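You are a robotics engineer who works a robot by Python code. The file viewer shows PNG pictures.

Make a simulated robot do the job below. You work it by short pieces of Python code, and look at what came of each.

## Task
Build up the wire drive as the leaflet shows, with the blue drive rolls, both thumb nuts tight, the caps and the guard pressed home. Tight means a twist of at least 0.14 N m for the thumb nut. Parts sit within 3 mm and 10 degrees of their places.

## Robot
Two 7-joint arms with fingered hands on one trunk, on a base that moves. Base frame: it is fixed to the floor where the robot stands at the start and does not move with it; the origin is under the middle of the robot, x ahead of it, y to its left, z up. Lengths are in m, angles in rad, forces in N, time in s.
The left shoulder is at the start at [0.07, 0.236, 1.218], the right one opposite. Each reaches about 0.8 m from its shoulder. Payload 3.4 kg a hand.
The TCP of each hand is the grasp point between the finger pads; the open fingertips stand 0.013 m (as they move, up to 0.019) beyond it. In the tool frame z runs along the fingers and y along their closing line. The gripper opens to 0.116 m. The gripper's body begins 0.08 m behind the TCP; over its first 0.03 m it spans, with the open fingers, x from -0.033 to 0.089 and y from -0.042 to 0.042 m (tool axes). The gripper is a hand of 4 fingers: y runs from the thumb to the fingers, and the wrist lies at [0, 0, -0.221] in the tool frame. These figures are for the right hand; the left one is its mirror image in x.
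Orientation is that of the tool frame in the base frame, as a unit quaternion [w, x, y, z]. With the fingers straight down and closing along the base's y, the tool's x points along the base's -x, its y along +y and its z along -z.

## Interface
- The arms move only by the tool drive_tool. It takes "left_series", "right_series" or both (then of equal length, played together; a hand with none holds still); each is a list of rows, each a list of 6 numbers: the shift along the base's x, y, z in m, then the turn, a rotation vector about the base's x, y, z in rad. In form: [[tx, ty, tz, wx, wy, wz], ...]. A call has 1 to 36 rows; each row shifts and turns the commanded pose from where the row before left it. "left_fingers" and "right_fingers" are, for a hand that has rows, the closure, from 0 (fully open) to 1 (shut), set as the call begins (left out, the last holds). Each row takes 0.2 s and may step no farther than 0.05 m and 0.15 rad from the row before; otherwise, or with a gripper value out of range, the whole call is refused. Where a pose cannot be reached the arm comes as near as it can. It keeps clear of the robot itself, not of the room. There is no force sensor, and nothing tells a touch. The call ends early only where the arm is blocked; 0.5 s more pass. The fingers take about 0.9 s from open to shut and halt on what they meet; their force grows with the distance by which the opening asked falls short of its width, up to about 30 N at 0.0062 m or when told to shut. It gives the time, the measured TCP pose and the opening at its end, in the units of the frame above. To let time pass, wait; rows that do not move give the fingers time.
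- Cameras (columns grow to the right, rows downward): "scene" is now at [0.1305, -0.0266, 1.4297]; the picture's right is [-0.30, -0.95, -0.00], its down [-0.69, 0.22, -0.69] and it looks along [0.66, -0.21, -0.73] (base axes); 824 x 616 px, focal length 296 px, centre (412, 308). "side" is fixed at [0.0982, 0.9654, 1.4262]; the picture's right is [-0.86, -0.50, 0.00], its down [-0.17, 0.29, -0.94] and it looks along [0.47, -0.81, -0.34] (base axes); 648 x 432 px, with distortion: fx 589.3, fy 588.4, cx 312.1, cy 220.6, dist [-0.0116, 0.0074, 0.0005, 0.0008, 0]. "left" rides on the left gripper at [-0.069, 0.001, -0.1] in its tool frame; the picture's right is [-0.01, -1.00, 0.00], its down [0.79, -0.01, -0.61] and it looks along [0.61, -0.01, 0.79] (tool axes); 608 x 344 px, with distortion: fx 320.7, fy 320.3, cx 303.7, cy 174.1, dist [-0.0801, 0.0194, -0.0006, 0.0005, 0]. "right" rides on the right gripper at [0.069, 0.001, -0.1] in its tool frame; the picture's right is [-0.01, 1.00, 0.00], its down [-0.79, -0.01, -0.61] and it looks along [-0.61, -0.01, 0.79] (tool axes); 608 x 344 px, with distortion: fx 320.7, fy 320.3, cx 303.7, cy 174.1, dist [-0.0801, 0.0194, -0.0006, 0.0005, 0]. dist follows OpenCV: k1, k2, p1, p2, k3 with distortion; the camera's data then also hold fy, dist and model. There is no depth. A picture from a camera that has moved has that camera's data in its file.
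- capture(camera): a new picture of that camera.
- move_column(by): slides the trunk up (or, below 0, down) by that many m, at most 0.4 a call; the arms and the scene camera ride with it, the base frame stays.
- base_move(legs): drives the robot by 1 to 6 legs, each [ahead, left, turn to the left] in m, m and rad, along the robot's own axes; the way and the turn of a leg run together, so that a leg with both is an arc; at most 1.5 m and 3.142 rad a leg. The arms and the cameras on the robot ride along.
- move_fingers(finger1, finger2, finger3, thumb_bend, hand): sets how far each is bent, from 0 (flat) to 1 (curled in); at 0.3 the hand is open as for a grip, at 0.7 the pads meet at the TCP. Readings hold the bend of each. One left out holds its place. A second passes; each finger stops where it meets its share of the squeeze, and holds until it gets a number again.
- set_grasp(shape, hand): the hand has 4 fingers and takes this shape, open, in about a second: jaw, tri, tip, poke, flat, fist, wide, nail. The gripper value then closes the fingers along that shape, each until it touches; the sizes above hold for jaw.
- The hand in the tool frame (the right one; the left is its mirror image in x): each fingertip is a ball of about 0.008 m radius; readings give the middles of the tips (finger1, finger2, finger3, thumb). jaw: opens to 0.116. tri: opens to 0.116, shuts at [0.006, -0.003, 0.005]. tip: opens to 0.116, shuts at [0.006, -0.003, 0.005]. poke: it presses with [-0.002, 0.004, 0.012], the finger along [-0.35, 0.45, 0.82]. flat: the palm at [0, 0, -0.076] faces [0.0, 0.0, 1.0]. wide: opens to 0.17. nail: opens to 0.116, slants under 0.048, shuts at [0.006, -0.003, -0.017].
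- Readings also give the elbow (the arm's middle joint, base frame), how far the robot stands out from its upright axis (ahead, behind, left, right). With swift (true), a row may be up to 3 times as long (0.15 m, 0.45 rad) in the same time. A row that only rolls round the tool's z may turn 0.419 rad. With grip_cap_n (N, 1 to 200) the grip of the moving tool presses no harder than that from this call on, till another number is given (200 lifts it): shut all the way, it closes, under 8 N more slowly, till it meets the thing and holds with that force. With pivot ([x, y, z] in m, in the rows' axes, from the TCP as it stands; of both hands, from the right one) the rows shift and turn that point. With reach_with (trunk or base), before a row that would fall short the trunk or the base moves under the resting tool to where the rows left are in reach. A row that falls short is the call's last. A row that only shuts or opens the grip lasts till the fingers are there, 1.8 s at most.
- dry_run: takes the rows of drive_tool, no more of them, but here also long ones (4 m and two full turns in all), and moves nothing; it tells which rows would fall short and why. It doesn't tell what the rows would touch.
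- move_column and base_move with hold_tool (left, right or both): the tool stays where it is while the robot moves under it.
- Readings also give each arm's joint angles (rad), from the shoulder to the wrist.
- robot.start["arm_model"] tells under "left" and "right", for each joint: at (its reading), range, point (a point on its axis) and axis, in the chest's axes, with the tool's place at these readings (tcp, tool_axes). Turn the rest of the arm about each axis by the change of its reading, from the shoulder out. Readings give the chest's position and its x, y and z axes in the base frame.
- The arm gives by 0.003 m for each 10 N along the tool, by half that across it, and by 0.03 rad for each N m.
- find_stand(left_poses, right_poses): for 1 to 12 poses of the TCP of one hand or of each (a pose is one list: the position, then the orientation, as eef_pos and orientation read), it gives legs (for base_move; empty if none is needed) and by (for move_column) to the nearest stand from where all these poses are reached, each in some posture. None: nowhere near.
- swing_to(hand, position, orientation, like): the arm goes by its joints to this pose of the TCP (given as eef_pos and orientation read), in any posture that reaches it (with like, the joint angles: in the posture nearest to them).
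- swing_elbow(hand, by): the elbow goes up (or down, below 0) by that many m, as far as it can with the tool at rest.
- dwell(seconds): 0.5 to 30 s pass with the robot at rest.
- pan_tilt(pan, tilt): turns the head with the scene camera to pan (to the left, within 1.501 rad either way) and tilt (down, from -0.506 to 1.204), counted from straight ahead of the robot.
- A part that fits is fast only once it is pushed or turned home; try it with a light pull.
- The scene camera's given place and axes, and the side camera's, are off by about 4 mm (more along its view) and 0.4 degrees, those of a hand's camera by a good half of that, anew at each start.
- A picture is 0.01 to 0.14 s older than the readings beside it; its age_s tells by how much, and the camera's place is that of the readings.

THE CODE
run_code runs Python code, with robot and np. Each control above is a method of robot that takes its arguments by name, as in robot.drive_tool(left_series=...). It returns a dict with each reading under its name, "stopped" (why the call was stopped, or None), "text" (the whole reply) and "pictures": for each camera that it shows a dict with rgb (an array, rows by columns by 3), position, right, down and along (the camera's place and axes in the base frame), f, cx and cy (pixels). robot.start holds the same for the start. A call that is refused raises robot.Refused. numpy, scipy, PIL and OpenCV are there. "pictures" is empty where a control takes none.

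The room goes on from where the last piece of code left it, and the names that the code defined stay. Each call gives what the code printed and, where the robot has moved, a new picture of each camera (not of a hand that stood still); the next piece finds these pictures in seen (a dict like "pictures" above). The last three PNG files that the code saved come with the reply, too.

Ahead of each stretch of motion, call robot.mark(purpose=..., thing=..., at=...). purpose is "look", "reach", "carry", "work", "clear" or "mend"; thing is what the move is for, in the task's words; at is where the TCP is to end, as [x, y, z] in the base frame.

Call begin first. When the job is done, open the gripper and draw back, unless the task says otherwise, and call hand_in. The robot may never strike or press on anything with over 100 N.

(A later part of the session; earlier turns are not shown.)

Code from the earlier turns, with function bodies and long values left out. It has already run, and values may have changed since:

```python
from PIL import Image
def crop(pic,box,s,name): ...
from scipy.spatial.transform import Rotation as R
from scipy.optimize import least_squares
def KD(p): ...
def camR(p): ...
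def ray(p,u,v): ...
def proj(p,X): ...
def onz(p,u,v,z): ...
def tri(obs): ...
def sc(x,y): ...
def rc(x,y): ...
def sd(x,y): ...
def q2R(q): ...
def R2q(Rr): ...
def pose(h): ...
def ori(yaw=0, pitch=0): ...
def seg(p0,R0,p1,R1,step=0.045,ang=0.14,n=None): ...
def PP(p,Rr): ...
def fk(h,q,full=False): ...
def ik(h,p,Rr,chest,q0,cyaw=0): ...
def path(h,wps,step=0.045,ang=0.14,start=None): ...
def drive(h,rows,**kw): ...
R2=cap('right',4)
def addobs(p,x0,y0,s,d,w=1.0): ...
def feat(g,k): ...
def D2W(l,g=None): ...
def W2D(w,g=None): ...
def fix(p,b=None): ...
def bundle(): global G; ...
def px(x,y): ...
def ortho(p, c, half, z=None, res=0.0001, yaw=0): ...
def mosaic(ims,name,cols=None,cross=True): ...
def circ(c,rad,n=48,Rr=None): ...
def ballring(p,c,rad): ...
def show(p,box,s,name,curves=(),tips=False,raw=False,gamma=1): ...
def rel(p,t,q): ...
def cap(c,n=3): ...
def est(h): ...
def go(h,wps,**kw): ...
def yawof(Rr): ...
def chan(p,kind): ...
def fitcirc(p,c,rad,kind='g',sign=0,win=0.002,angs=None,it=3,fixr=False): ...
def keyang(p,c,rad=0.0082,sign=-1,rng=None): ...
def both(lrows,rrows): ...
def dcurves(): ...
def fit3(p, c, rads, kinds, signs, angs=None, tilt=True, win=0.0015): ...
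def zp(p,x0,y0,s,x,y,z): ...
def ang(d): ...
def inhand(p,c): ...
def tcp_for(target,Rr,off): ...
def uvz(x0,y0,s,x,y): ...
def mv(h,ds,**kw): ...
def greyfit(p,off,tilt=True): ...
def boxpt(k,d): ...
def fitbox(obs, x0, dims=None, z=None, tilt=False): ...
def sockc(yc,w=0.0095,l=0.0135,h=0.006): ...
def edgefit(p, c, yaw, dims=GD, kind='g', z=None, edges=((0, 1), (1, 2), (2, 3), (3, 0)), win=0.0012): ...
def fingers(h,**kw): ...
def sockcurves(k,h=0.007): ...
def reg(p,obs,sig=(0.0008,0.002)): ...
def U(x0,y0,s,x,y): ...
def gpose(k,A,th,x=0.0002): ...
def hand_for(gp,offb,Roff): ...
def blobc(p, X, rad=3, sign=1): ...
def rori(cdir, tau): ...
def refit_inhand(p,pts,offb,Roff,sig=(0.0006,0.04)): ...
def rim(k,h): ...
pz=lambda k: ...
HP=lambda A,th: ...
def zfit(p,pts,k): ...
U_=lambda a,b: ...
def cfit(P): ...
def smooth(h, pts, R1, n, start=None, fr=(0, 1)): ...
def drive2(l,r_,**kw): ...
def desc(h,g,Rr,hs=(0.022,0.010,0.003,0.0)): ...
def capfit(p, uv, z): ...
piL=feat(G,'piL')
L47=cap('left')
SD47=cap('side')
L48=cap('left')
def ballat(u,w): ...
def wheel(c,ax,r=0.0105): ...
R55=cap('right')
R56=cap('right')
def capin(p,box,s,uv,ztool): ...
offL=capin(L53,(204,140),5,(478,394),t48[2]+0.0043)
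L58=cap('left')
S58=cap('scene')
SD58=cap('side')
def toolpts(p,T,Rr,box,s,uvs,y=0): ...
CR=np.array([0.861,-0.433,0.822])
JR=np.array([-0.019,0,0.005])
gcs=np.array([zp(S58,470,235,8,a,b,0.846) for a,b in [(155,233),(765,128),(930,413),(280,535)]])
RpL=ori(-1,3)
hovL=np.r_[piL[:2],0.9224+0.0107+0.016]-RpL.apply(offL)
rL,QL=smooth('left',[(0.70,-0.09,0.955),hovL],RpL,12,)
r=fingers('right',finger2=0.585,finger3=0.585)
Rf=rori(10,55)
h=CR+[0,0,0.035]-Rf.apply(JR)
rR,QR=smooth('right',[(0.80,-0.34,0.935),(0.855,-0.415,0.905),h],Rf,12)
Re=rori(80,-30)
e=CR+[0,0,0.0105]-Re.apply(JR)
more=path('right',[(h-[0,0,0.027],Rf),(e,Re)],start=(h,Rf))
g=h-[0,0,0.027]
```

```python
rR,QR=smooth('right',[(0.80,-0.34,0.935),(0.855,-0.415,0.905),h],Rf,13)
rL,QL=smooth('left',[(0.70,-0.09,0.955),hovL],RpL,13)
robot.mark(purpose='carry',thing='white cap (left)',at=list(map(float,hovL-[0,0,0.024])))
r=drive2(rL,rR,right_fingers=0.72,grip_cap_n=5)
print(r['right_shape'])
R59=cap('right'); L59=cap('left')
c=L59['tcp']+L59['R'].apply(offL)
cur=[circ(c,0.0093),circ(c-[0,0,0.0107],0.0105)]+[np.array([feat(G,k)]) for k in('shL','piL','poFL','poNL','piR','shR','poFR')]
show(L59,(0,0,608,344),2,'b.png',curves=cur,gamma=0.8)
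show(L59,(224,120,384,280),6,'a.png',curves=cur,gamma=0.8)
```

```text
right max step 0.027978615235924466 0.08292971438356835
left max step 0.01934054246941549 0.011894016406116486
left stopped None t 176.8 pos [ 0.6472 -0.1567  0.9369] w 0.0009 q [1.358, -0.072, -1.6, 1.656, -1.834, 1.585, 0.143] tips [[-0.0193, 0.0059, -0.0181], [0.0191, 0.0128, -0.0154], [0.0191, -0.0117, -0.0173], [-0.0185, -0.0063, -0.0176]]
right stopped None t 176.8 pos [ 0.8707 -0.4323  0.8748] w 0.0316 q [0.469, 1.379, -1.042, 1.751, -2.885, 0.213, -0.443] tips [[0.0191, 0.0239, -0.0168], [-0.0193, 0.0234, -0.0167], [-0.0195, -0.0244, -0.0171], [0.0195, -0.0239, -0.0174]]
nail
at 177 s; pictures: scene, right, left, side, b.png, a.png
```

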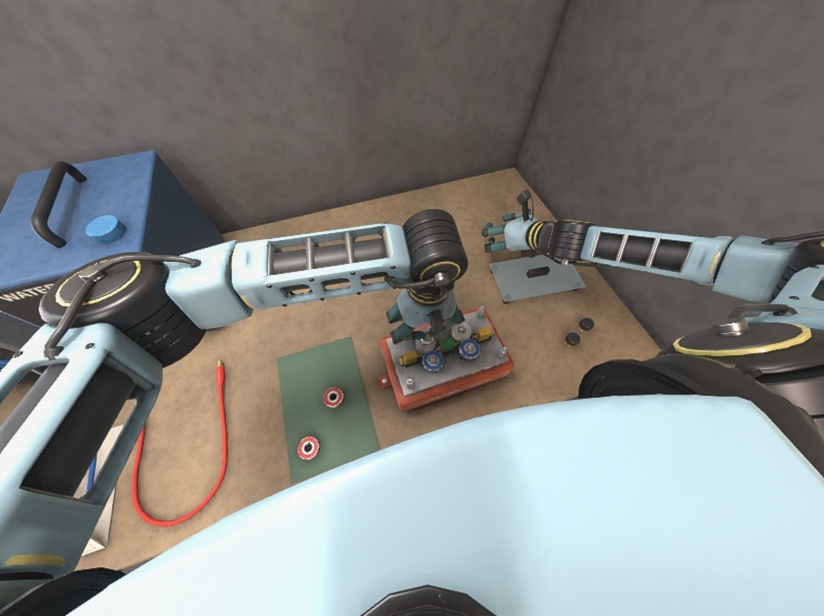

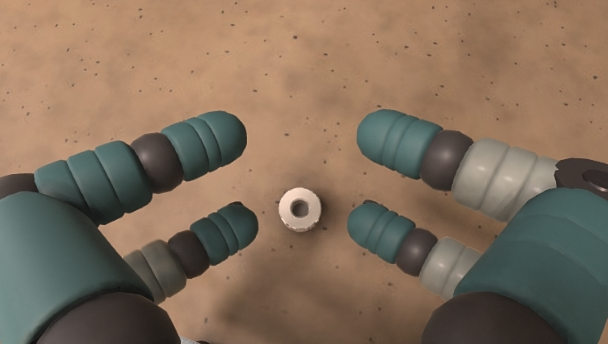

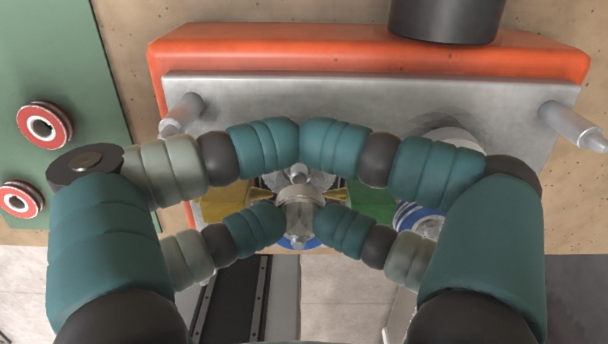

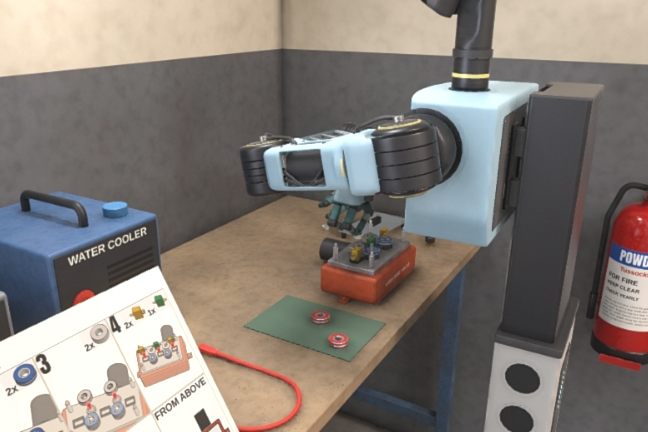

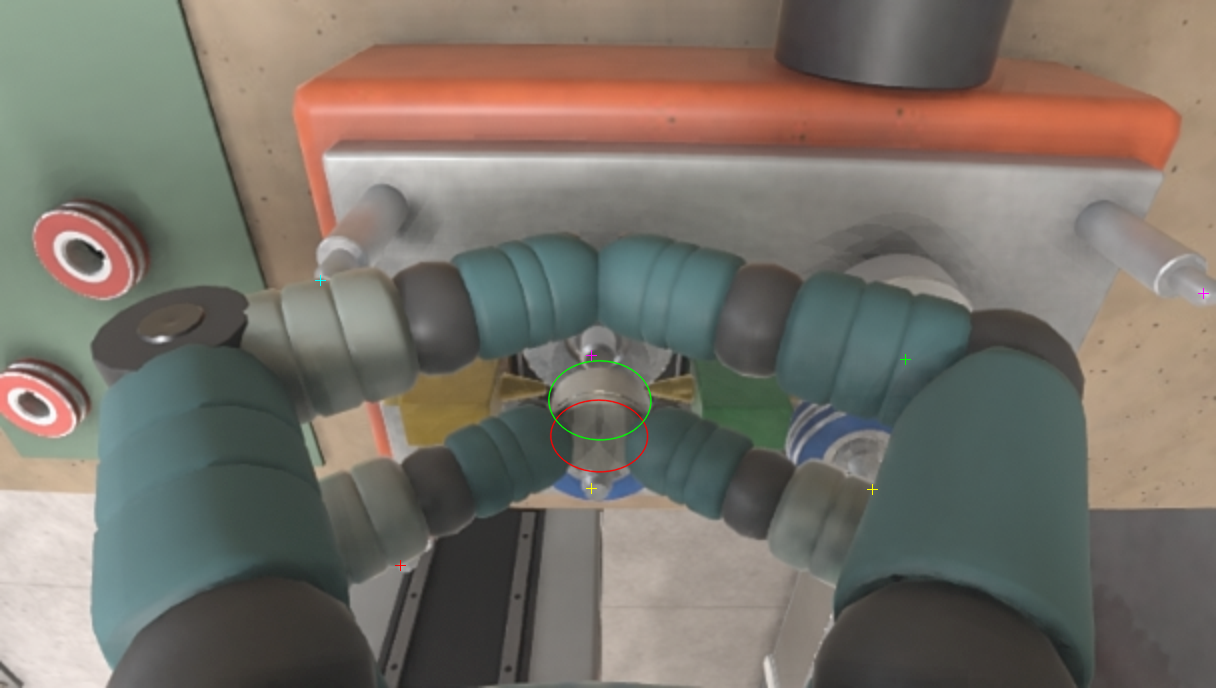

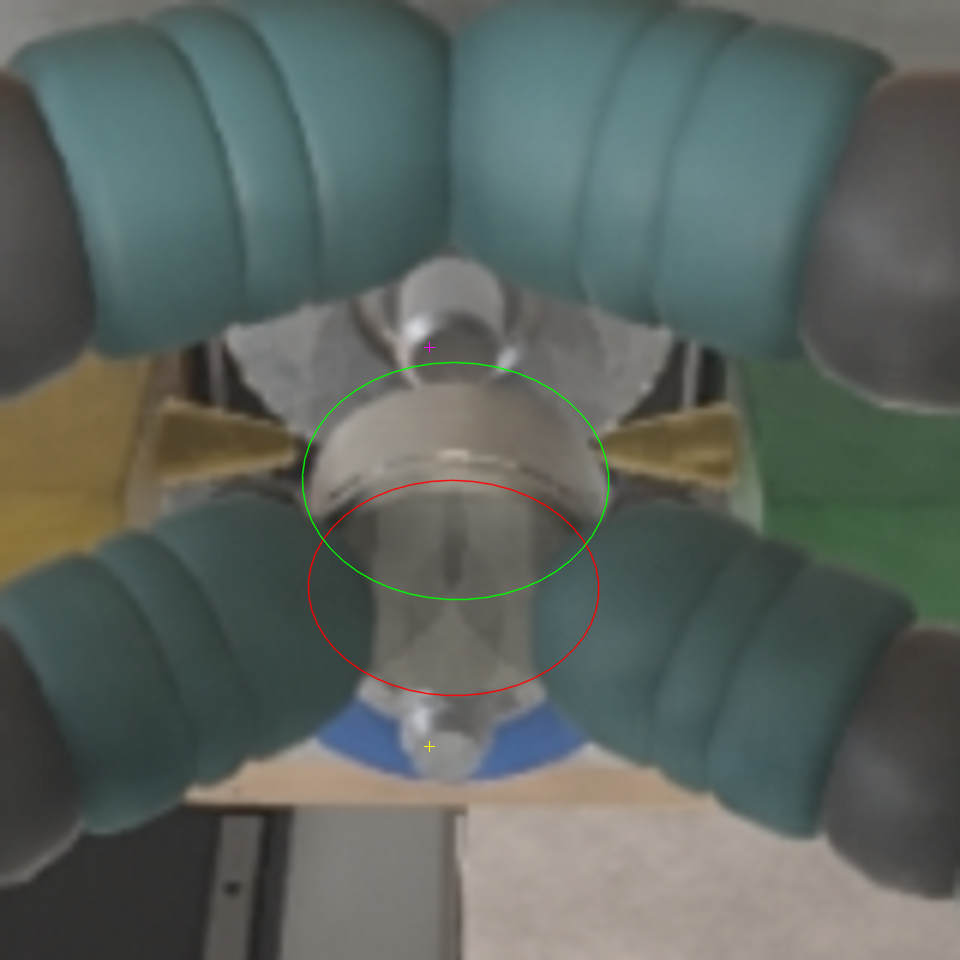

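```python
def ext(p,c,up,r):
    e1=np.cross(up,[0,1,0]); e1/=np.linalg.norm(e1); e2=np.cross(up,e1); t=np.linspace(0,2*np.pi,361)
    uv=proj(fix(p),c+r*(np.outer(np.cos(t),e1)+np.outer(np.sin(t),e2))); return uv[:,0].min(),uv[:,0].max(),uv[:,1].min(),uv[:,1].max()
Z=np.array([0,0,1.])
def capdims(p,ztab,vals):
    U5=lambda v,o:o+v/5-.5
    def f(x):
        c=np.r_[x[:2],ztab]; a=ext(p,c+Z*x[3],Z,x[2]); b=ext(p,c,Z,0.0104)
        return np.array([a[0]-U5(vals[0],204),a[1]-U5(vals[1],204),a[2]-U5(vals[2],140),a[3]-U5(vals[3],140),b[2]-U5(vals[4],140)])
    c0=zp(p,204,140,5,498,440,ztab+0.01)
    s=least_squares(f,[*c0[:2],0.0093,0.0105],x_scale=0.001); return s.x,s.fun
print(capdims(L48,0.8222,(372,624,343,527,247)))
print(capdims(R55,0.8208,(367,627,344,548,252)))
print(capdims(R56,0.8208,(367,628,353,556,262)))
show(L58,(264,170,334,250),12,'a.png',gamma=0.9)
show(L59,(264,150,334,260),9,'b.png',gamma=0.9)
a=show(L59,(150,85,215,150),8,None,gamma=0.9); b=show(L59,(535,90,608,155),8,None,gamma=0.9); c=show(L59,(180,250,230,315),8,None)
Image.fromarray(np.hstack([a,b,c])).save('c.png')
```

```text
(array([0.8818, 0.1329, 0.0095, 0.0103]), array([-0.0763,  0.0763,  0.1005, -0.1107,  0.    ]))
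(array([ 0.8909, -0.5044,  0.0095,  0.0104]), array([-0.1643,  0.1644,  0.2037, -0.2229,  0.    ]))
(array([ 0.8908, -0.504 ,  0.0095,  0.0102]), array([-0.1173,  0.1173,  0.146 , -0.1598,  0.    ]))
at 177 s; pictures: a.png, b.png, c.png
```

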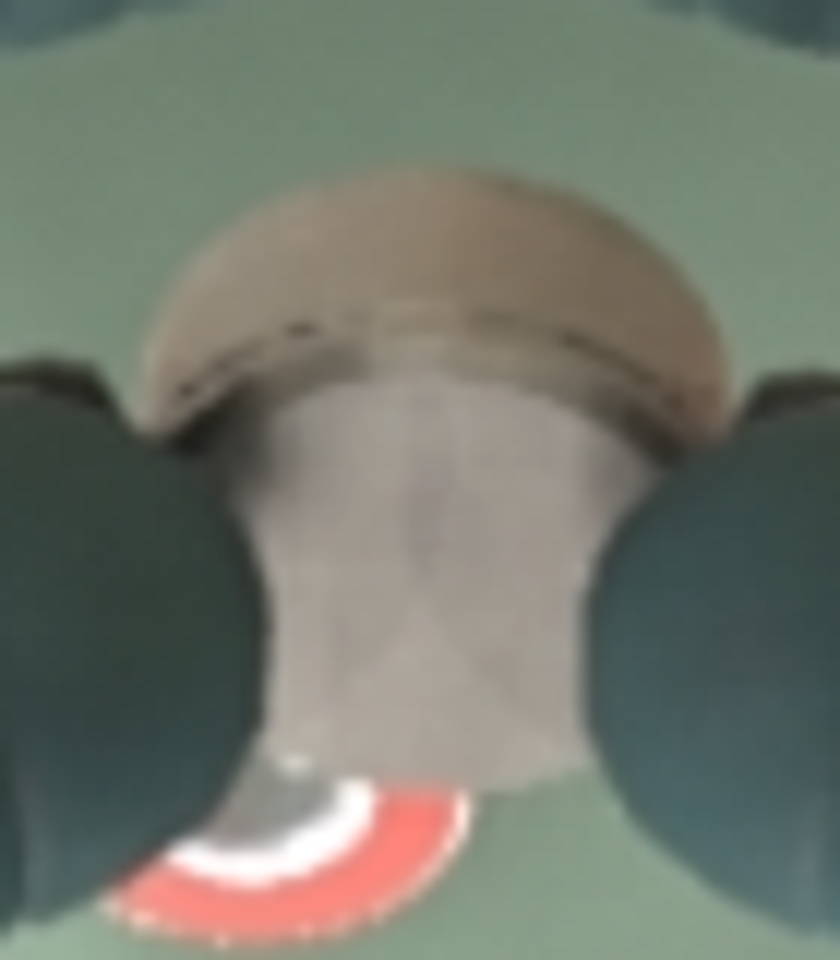

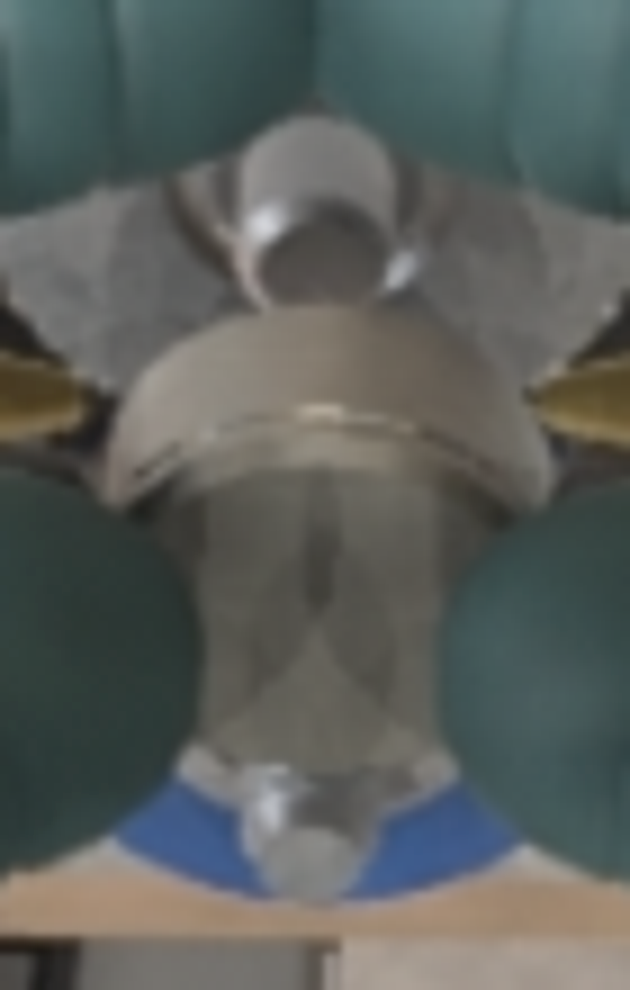

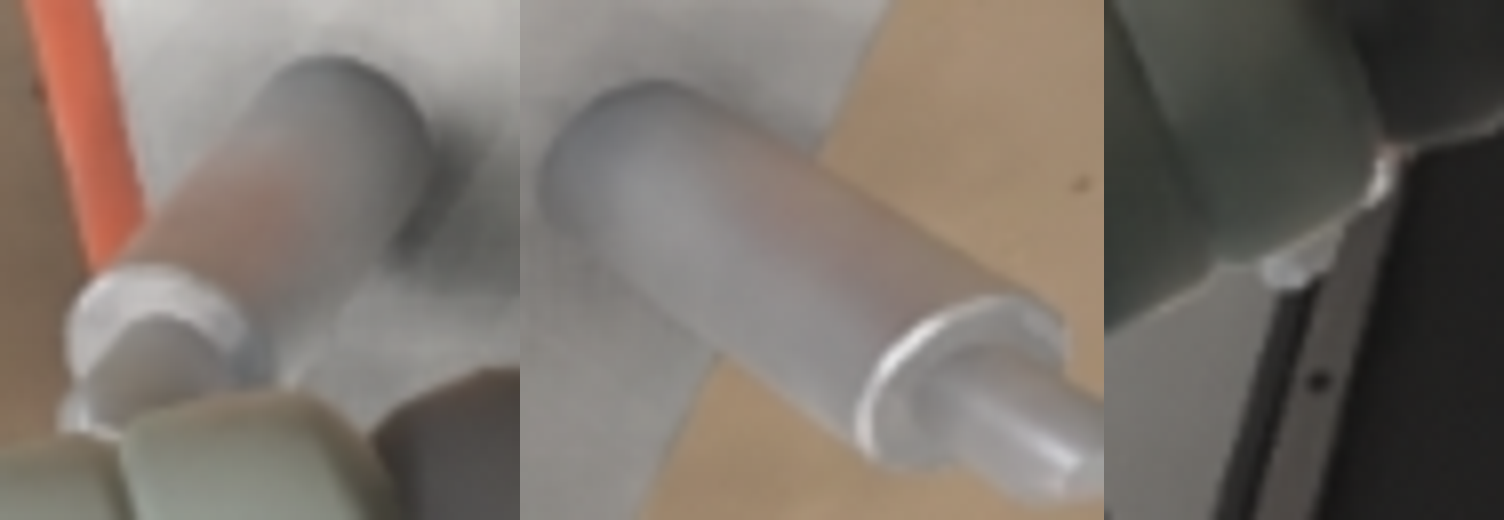

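```python
HC=0.0103
def capfit(p,box,s,bl,br,bf,tf,tb,x0,prior=None):
    Ux=lambda v:box[0]+v/s-.5; Uy=lambda v:box[1]+v/s-.5
    def mk(x):
        up=R.from_rotvec(p['R'].apply([0,1,0])*x[3]).apply(Z); return p['tcp']+p['R'].apply(x[:3]),up
    def f(x):
        c,up=mk(x); a=ext(p,c+up*HC,up,0.0095); b=ext(p,c,up,0.0104)
        res=np.array([b[0]-Ux(bl),b[1]-Ux(br),b[2]-Uy(bf),a[2]-Uy(tf),a[3]-Uy(tb)])/0.25
        if prior is not None: res=np.r_[res,(x[0]-prior[0])/prior[1]]
        return res
    s_=least_squares(f,np.r_[x0,0],x_scale=0.001); c,up=mk(s_.x)
    print('bottom in hand',s_.x[:3]*1000,'tilt',np.degrees(s_.x[3]),'top in hand',inhand(p,c+up*HC)*1000,np.round(s_.fun*0.25,2)); return s_.x[:3],p['R'].inv().apply(up)
x0=offL+[0,0,0.0103]
capfit(L58,(264,170),12,143,735,170,372,792,x0)
ob,ub=capfit(L58,(264,170),12,143,735,170,372,792,x0,prior=(0.019,0.0007))
print('L48 bottom',inhand(L48,np.array([0.8818,0.1329,0.8222]))*1000, ext(L48,np.array([0.8818,0.1329,0.8222]),Z,0.0104))
obs=[(feat(G,'piL'),uvz(264,150,9,322,272)),(feat(G,'shL'),uvz(264,150,9,308,865)),(feat(G,'poNL'),uvz(180,250,8,1286-1104,272)),(feat(G,'poFL'),uvz(150,85,8,88,418)),
     (np.r_[feat(G,'poFL')[:2],0.8944],uvz(150,85,8,337,140)),(np.r_[feat(G,'poFR')[:2],0.8944],uvz(535,90,8,640-520,168))]
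L59r=reg(L59,obs)
c=L59r['tcp']+L59r['R'].apply(ob); print((c-piL)*1000)
```

```text
bottom in hand [23.5291  0.197   0.4363] tilt -0.1311846741079807 top in hand [22.9459  0.1536 -9.8471] [ 0.41 -0.42 -0.51  0.2   0.3 ]
bottom in hand [21.8952  0.1958 -1.0791] tilt -1.2198289223564889 top in hand [ 21.5075   0.1524 -11.3717] [ 0.02 -0.02 -0.98  0.4   0.45  1.03]
L48 bottom [19.7453 -1.039  -7.5537] (np.float64(277.22457264843723), np.float64(328.962292165159), np.float64(188.8047839249487), np.float64(228.01112660823335))
reg [-0.0796  0.6918 -1.532 ] [0.4013 0.0174 0.0477] [-1.1 -0.7 -0.1  0.4 -0.7  0.4  1.5  3.9  0.6 -0.5 -0.1 -1.1]
[-3.0438 -1.0643 12.6471]
at 177 s; pictures: none, as the robot has not moved
```

```python
SD59=cap('side'); S59=cap('scene')
def capcurves(p,o,u=None):
    c=p['tcp']+p['R'].apply(o); return [circ(c+Z*HC,0.0095),circ(c,0.0104)]
oA=np.array([0.0193,0.0002,-0.0036]); oB=np.array([0.0235,0.0002,0.0004])
def balls(cam,p): return [ballring(fix(cam),p['tcp']+p['R'].apply(t),0.008) for t in p['tips'][1:3]]
a=show(SD58,(254,220,294,255),14,None,gamma=0.9)
b=show(SD58,(254,220,294,255),14,None,curves=capcurves(L58,oA)+balls(SD58,L58),gamma=0.9)
c=show(SD58,(254,220,294,255),14,None,curves=capcurves(L58,oB)+balls(SD58,L58),gamma=0.9)
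d=show(S58,(300,280,340,315),14,None,gamma=0.9)
e=show(S58,(300,280,340,315),14,None,curves=capcurves(L58,oA)+balls(S58,L58),gamma=0.9)
f=show(S58,(300,280,340,315),14,None,curves=capcurves(L58,oB)+balls(S58,L58),gamma=0.9)
Image.fromarray(np.vstack([np.hstack([a,b,c]),np.hstack([d,e,f])])).save('a.png')
a=show(SD59,(330,212,380,262),14,None,gamma=0.9); b=show(S59,(402,315,452,365),14,None,gamma=0.8)
Image.fromarray(np.hstack([a,b])).save('b.png')
```

```text
at 177 s; pictures: a.png, b.png
```

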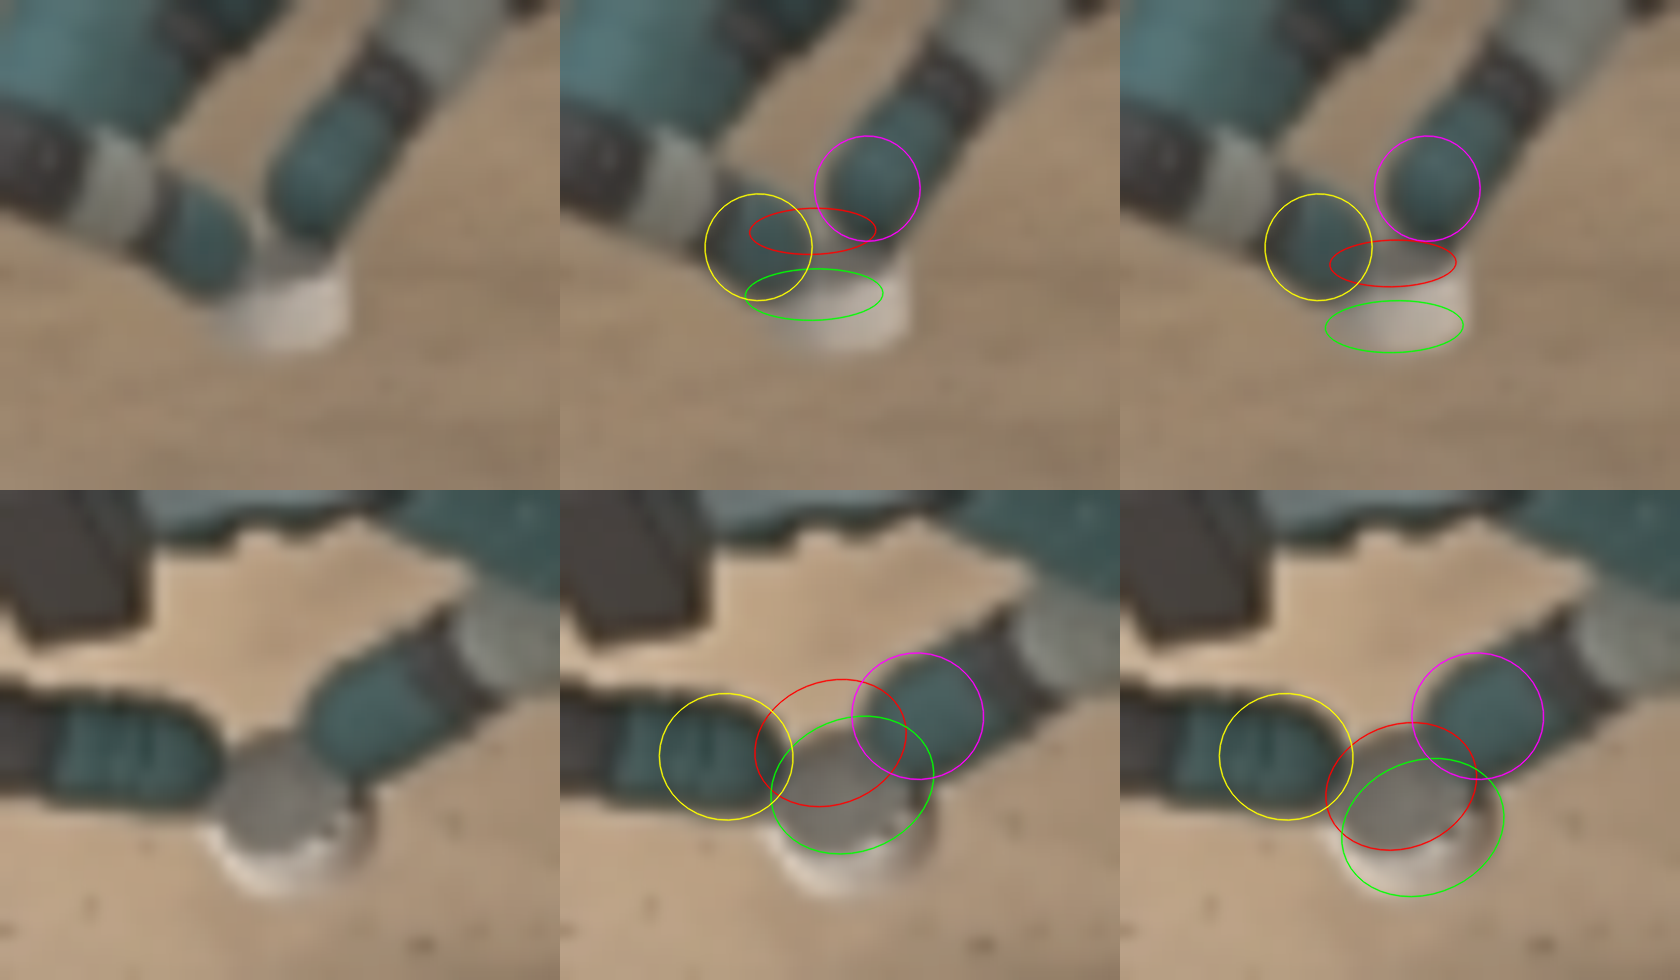

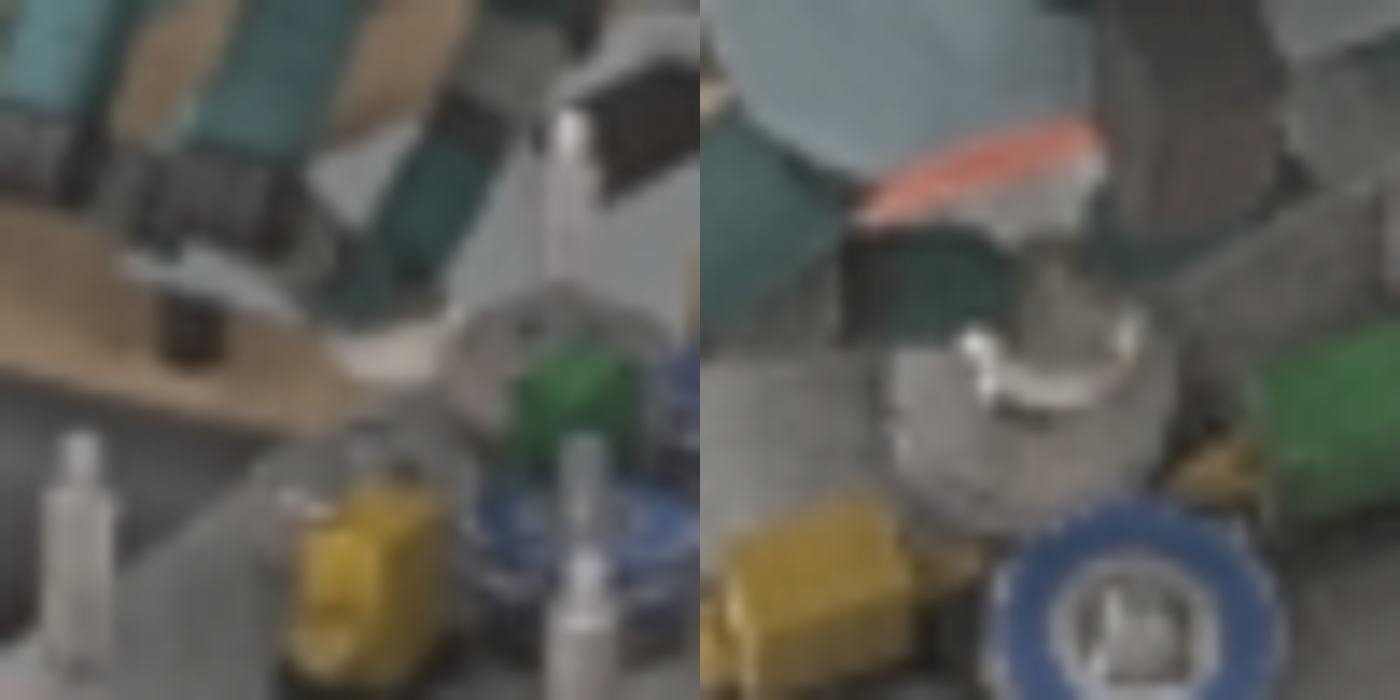

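```python
show(R59,(270,180,330,240),14,'a.png')
for uv in [(0,0)]:
    pass
obs=[(feat(G,'piL'),uvz(264,150,9,322,272)),(feat(G,'shL'),uvz(264,150,9,308,865)),(feat(G,'poNL'),uvz(180,250,8,1286-1104,272)),
     (np.r_[feat(G,'poFL')[:2],0.8944],uvz(150,85,8,337,140)),(np.r_[feat(G,'poFR')[:2],0.8944],uvz(535,90,8,640-520,168)),(feat(G,'poFR'),uvz(535,90,8,1088-520,478))]
L59r=reg(L59,obs)
ob,ub=capfit(L58,(264,170),12,143,735,170,372,792,x0)
c=L59r['tcp']+L59r['R'].apply(ob); print((c-piL)*1000, zp(L59r,264,150,9,322,272,piL[2])-piL)
cur=[circ(piL,0.003),circ(piL-[0,0,0.001],0.004),circ(np.r_[piL[:2],0.9145],0.0184),circ(c,0.0104),circ(c+Z*HC,0.0095),circ(np.r_[feat(G,'poFL')[:2],0.8944],0.0055),circ(np.r_[feat(G,'poFR')[:2],0.8944],0.0055)]
show(L59r,(244,140,354,260),8,'b.png',curves=cur)
show(L59r,(130,60,608,200),3,'c.png',curves=cur)
```

```text
reg [ 0.5984  1.3762 -0.7484] [0.1621 0.0214 0.1223] [-0.9 -0.5  0.1  0.1 -0.1  0.2  1.2  0.2 -2.4 -0.6  0.3  0.1]
bottom in hand [23.5291  0.197   0.4363] tilt -0.1311846741079807 top in hand [22.9459  0.1536 -9.8471] [ 0.41 -0.42 -0.51  0.2   0.3 ]
[-3.9306 -0.889  11.8377] [-0.0003 -0.0004  0.    ]
at 177 s; pictures: a.png, b.png, c.png
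```

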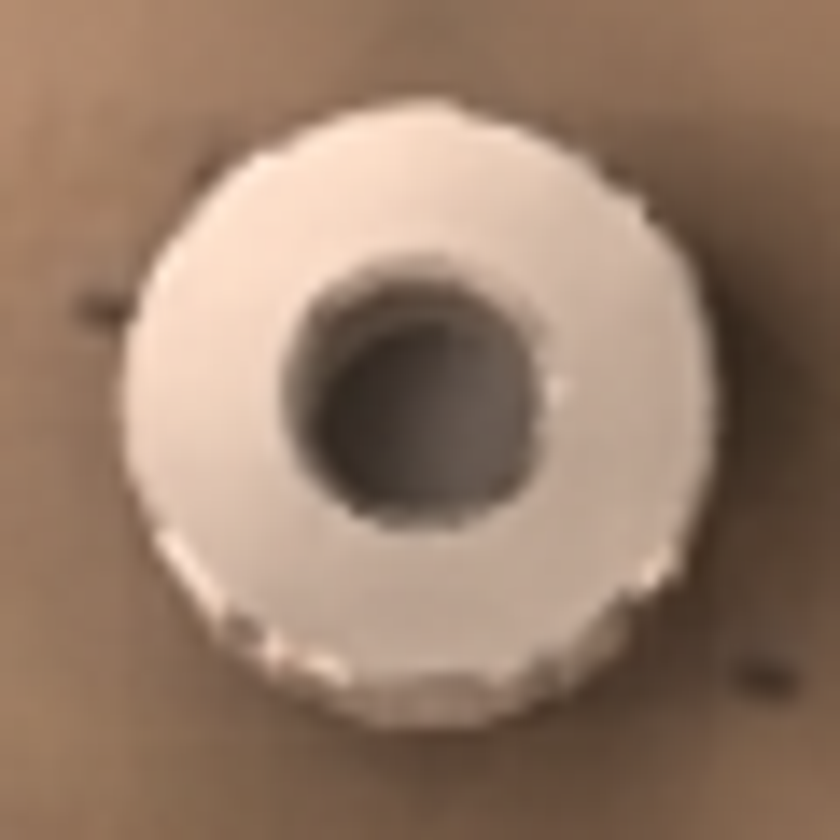

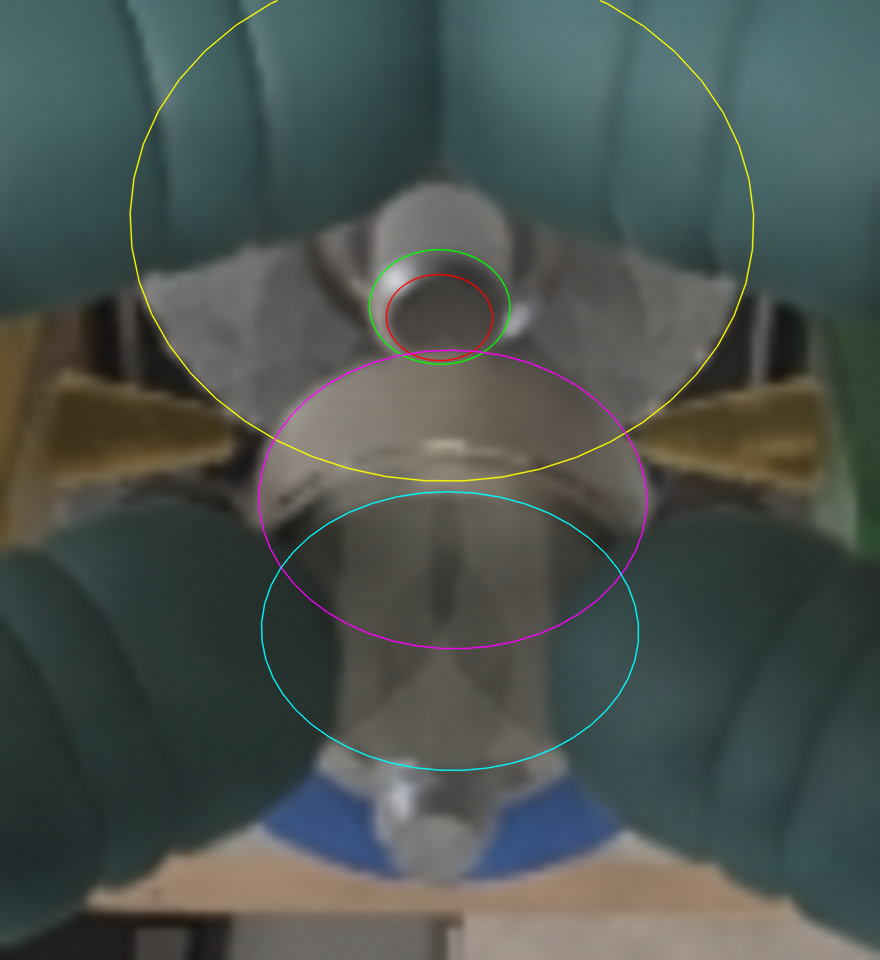

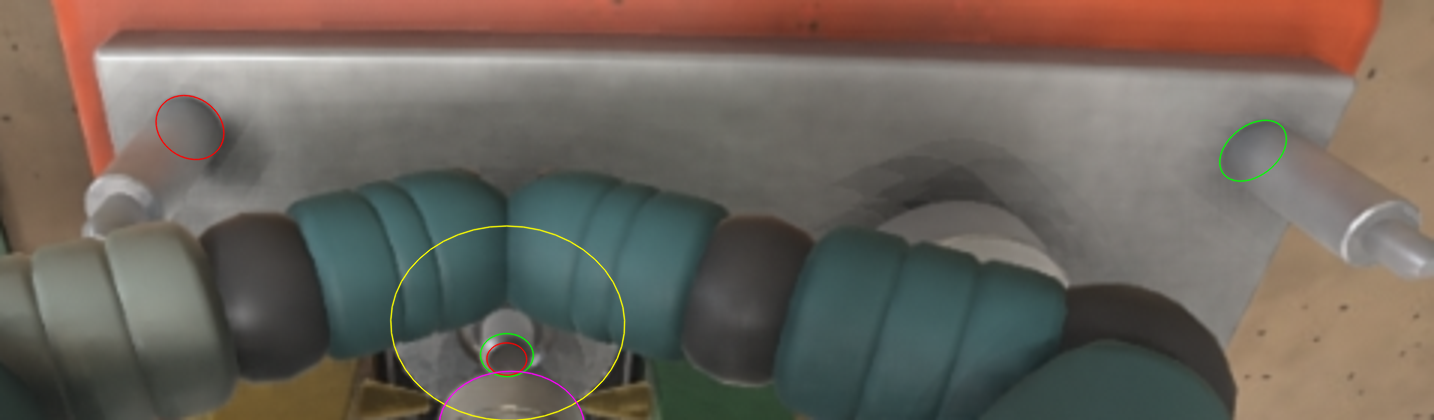

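```python
r=mv('left',[[0.0025,0.0004,-0.002],[0.0011,0.0001,-0.004],[0,0,-0.0036]])
L60=cap('left')
c0=L60['tcp']+L60['R'].apply(ob)
cur=[circ(c0,0.0104),circ(c0+Z*HC,0.0095),circ(np.r_[feat(G,'poFL')[:2],0.8944],0.0055),circ(np.r_[feat(G,'poFR')[:2],0.8944],0.0055)]+[np.array([feat(G,k)]) for k in('shL','poNL','poFL')]
show(L60,(244,150,354,270),8,'a.png',curves=cur)
show(L60,(130,70,608,320),3,'b.png',curves=cur)
```

```text
left stopped None t 177.8 pos [ 0.6515 -0.1532  0.9273] rot [ 0.23 -2.86 -0.69] w 0.0009 q [1.346, -0.068, -1.618, 1.642, -1.848, 1.567, 0.127]
at 178 s; pictures: scene, left, side, a.png, b.png
```

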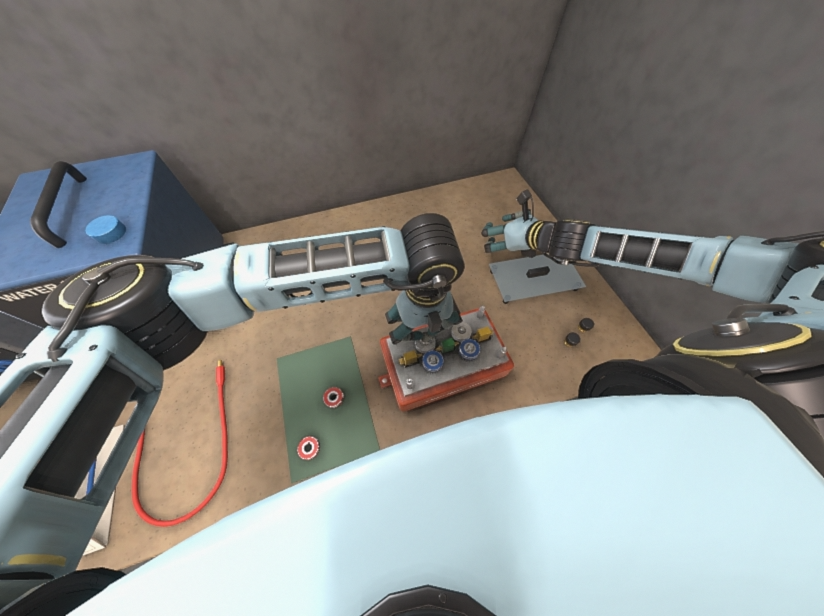

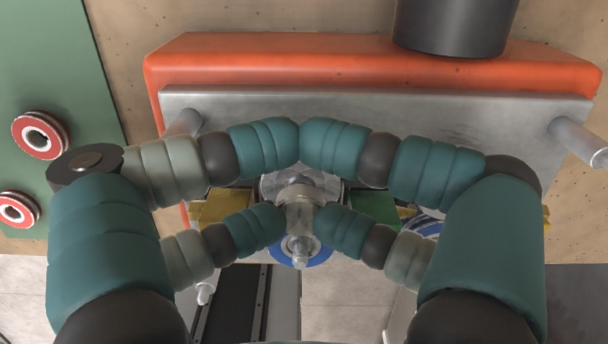

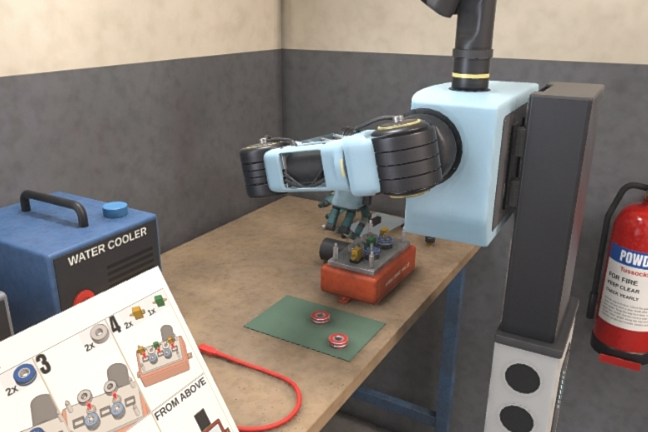

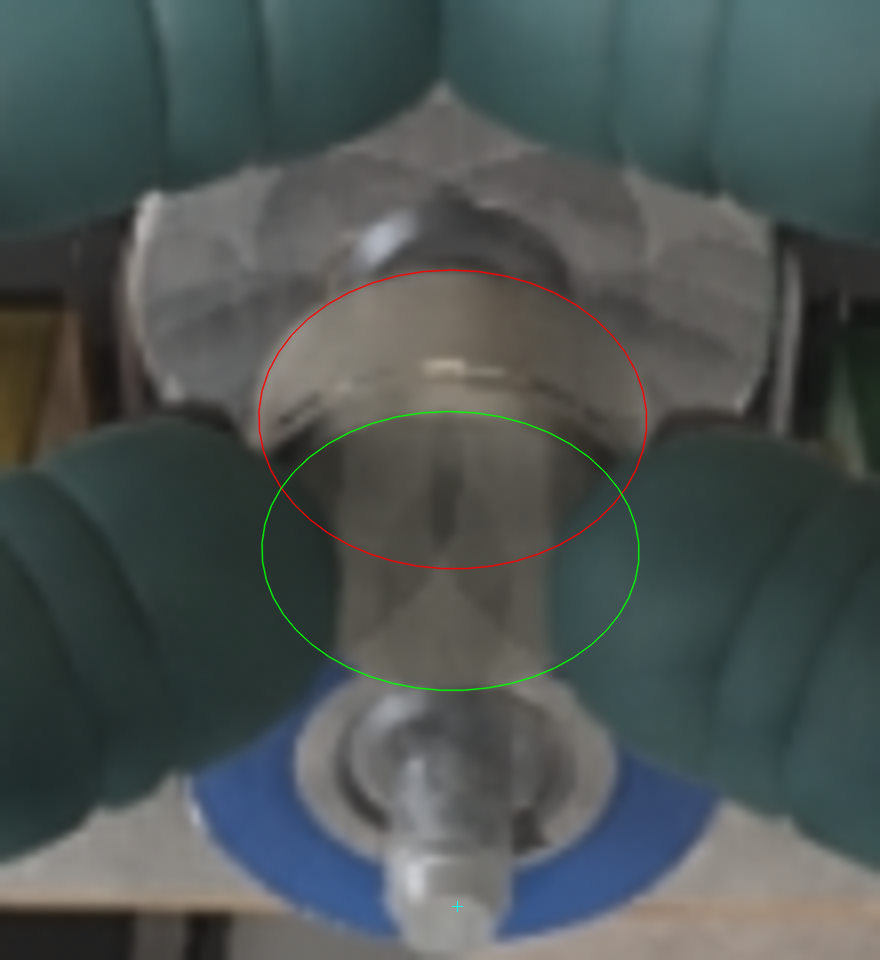

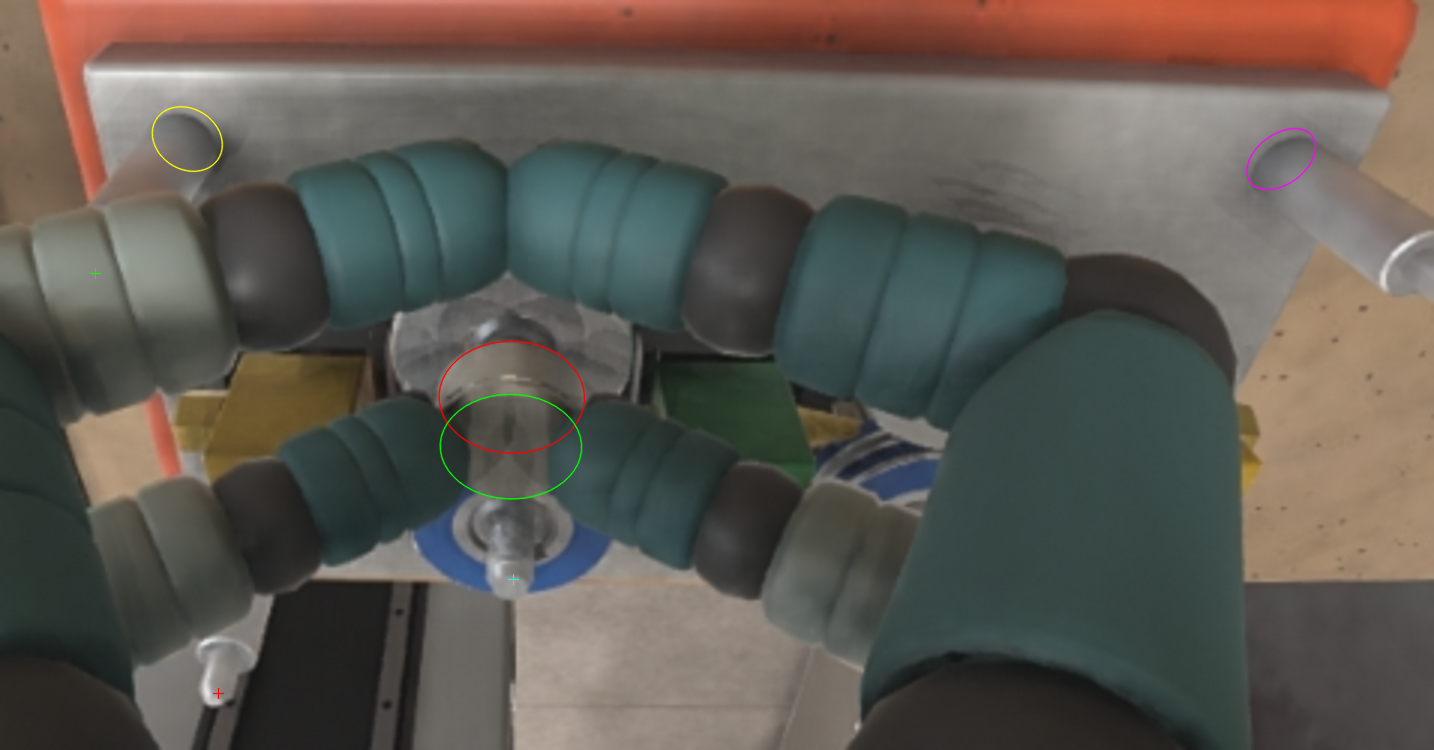

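```python
obs=[(feat(G,'shL'),uvz(244,150,8,449,928)),(feat(G,'poNL'),uvz(130,70,3,214,699)),
     (np.r_[feat(G,'poFL')[:2],0.8944],uvz(130,70,3,187,145)),(np.r_[feat(G,'poFR')[:2],0.8944],uvz(130,70,3,1284,166)),(np.r_[piL[:2],0.9145],uvz(244,150,8,452,300))]
L60r=reg(L60,obs)
c=L60r['tcp']+L60r['R'].apply(ob); print((c-piL)*1000)
cur=[circ(c,0.0104),circ(np.r_[piL[:2],0.9145],0.0184),circ(np.r_[piL[:2],0.9145],0.0076),circ(np.r_[feat(G,'shL')[:2],0.9145],0.0184),circ(np.r_[feat(G,'shL')[:2],0.9145],0.0108)]
show(L60r,(244,150,354,280),8,'a.png',curves=cur)
```

```text
reg [ 0.242  -0.6186 -0.9894] [ 0.1493 -0.0488  0.0551] [ 0.  -0.5  0.3  0.2 -1.  -0.4 -0.2 -0.   0.6  0.6]
[-0.0937  0.1048  2.7246]
at 178 s; pictures: a.png
```

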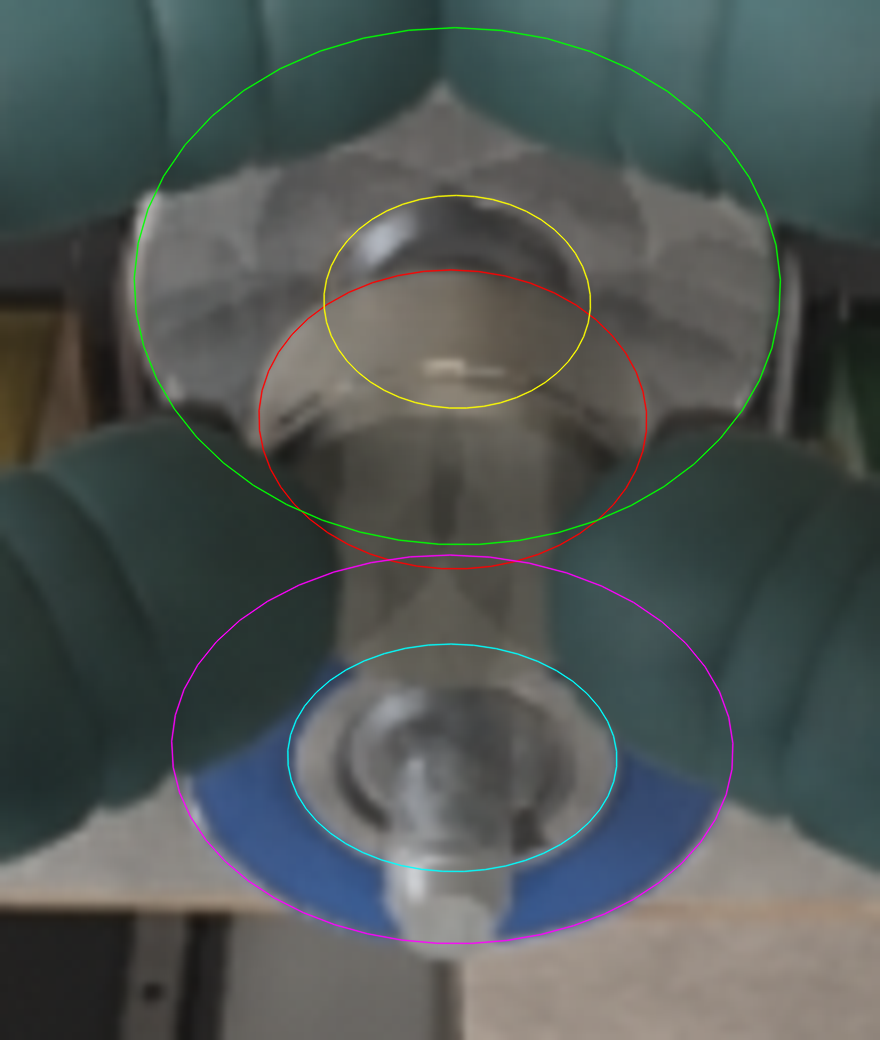

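```python
r=mv('left',[[0,0,-0.002],[0,0,-0.002],[0,0,-0.002],[0,0,-0.002],[0,0,-0.0015]])
print(r['left_fingertips'])
L61=cap('left')
c0=L61['tcp']+L61['R'].apply(ob)
cur=[circ(c0,0.0104),circ(c0+Z*HC,0.0095),circ(np.r_[feat(G,'poFL')[:2],0.8944],0.0055),circ(np.r_[feat(G,'poFR')[:2],0.8944],0.0055)]+[np.array([feat(G,k)]) for k in('shL','poNL','poFL')]
show(L61,(244,150,354,290),7,'a.png',curves=cur)
show(L61,(130,70,608,320),3,'b.png',curves=cur)
```

```text
left stopped None t 179.0 pos [ 0.6503 -0.1545  0.9186] rot [ 0.23 -2.86 -0.8 ] w 0.0009 q [1.333, -0.07, -1.634, 1.632, -1.861, 1.55, 0.124]
[[-0.0193, 0.0059, -0.0181], [0.0191, 0.0128, -0.0154], [0.0191, -0.0117, -0.0173], [-0.0185, -0.0063, -0.0176]]
at 179 s; pictures: scene, left, side, a.png, b.png
```

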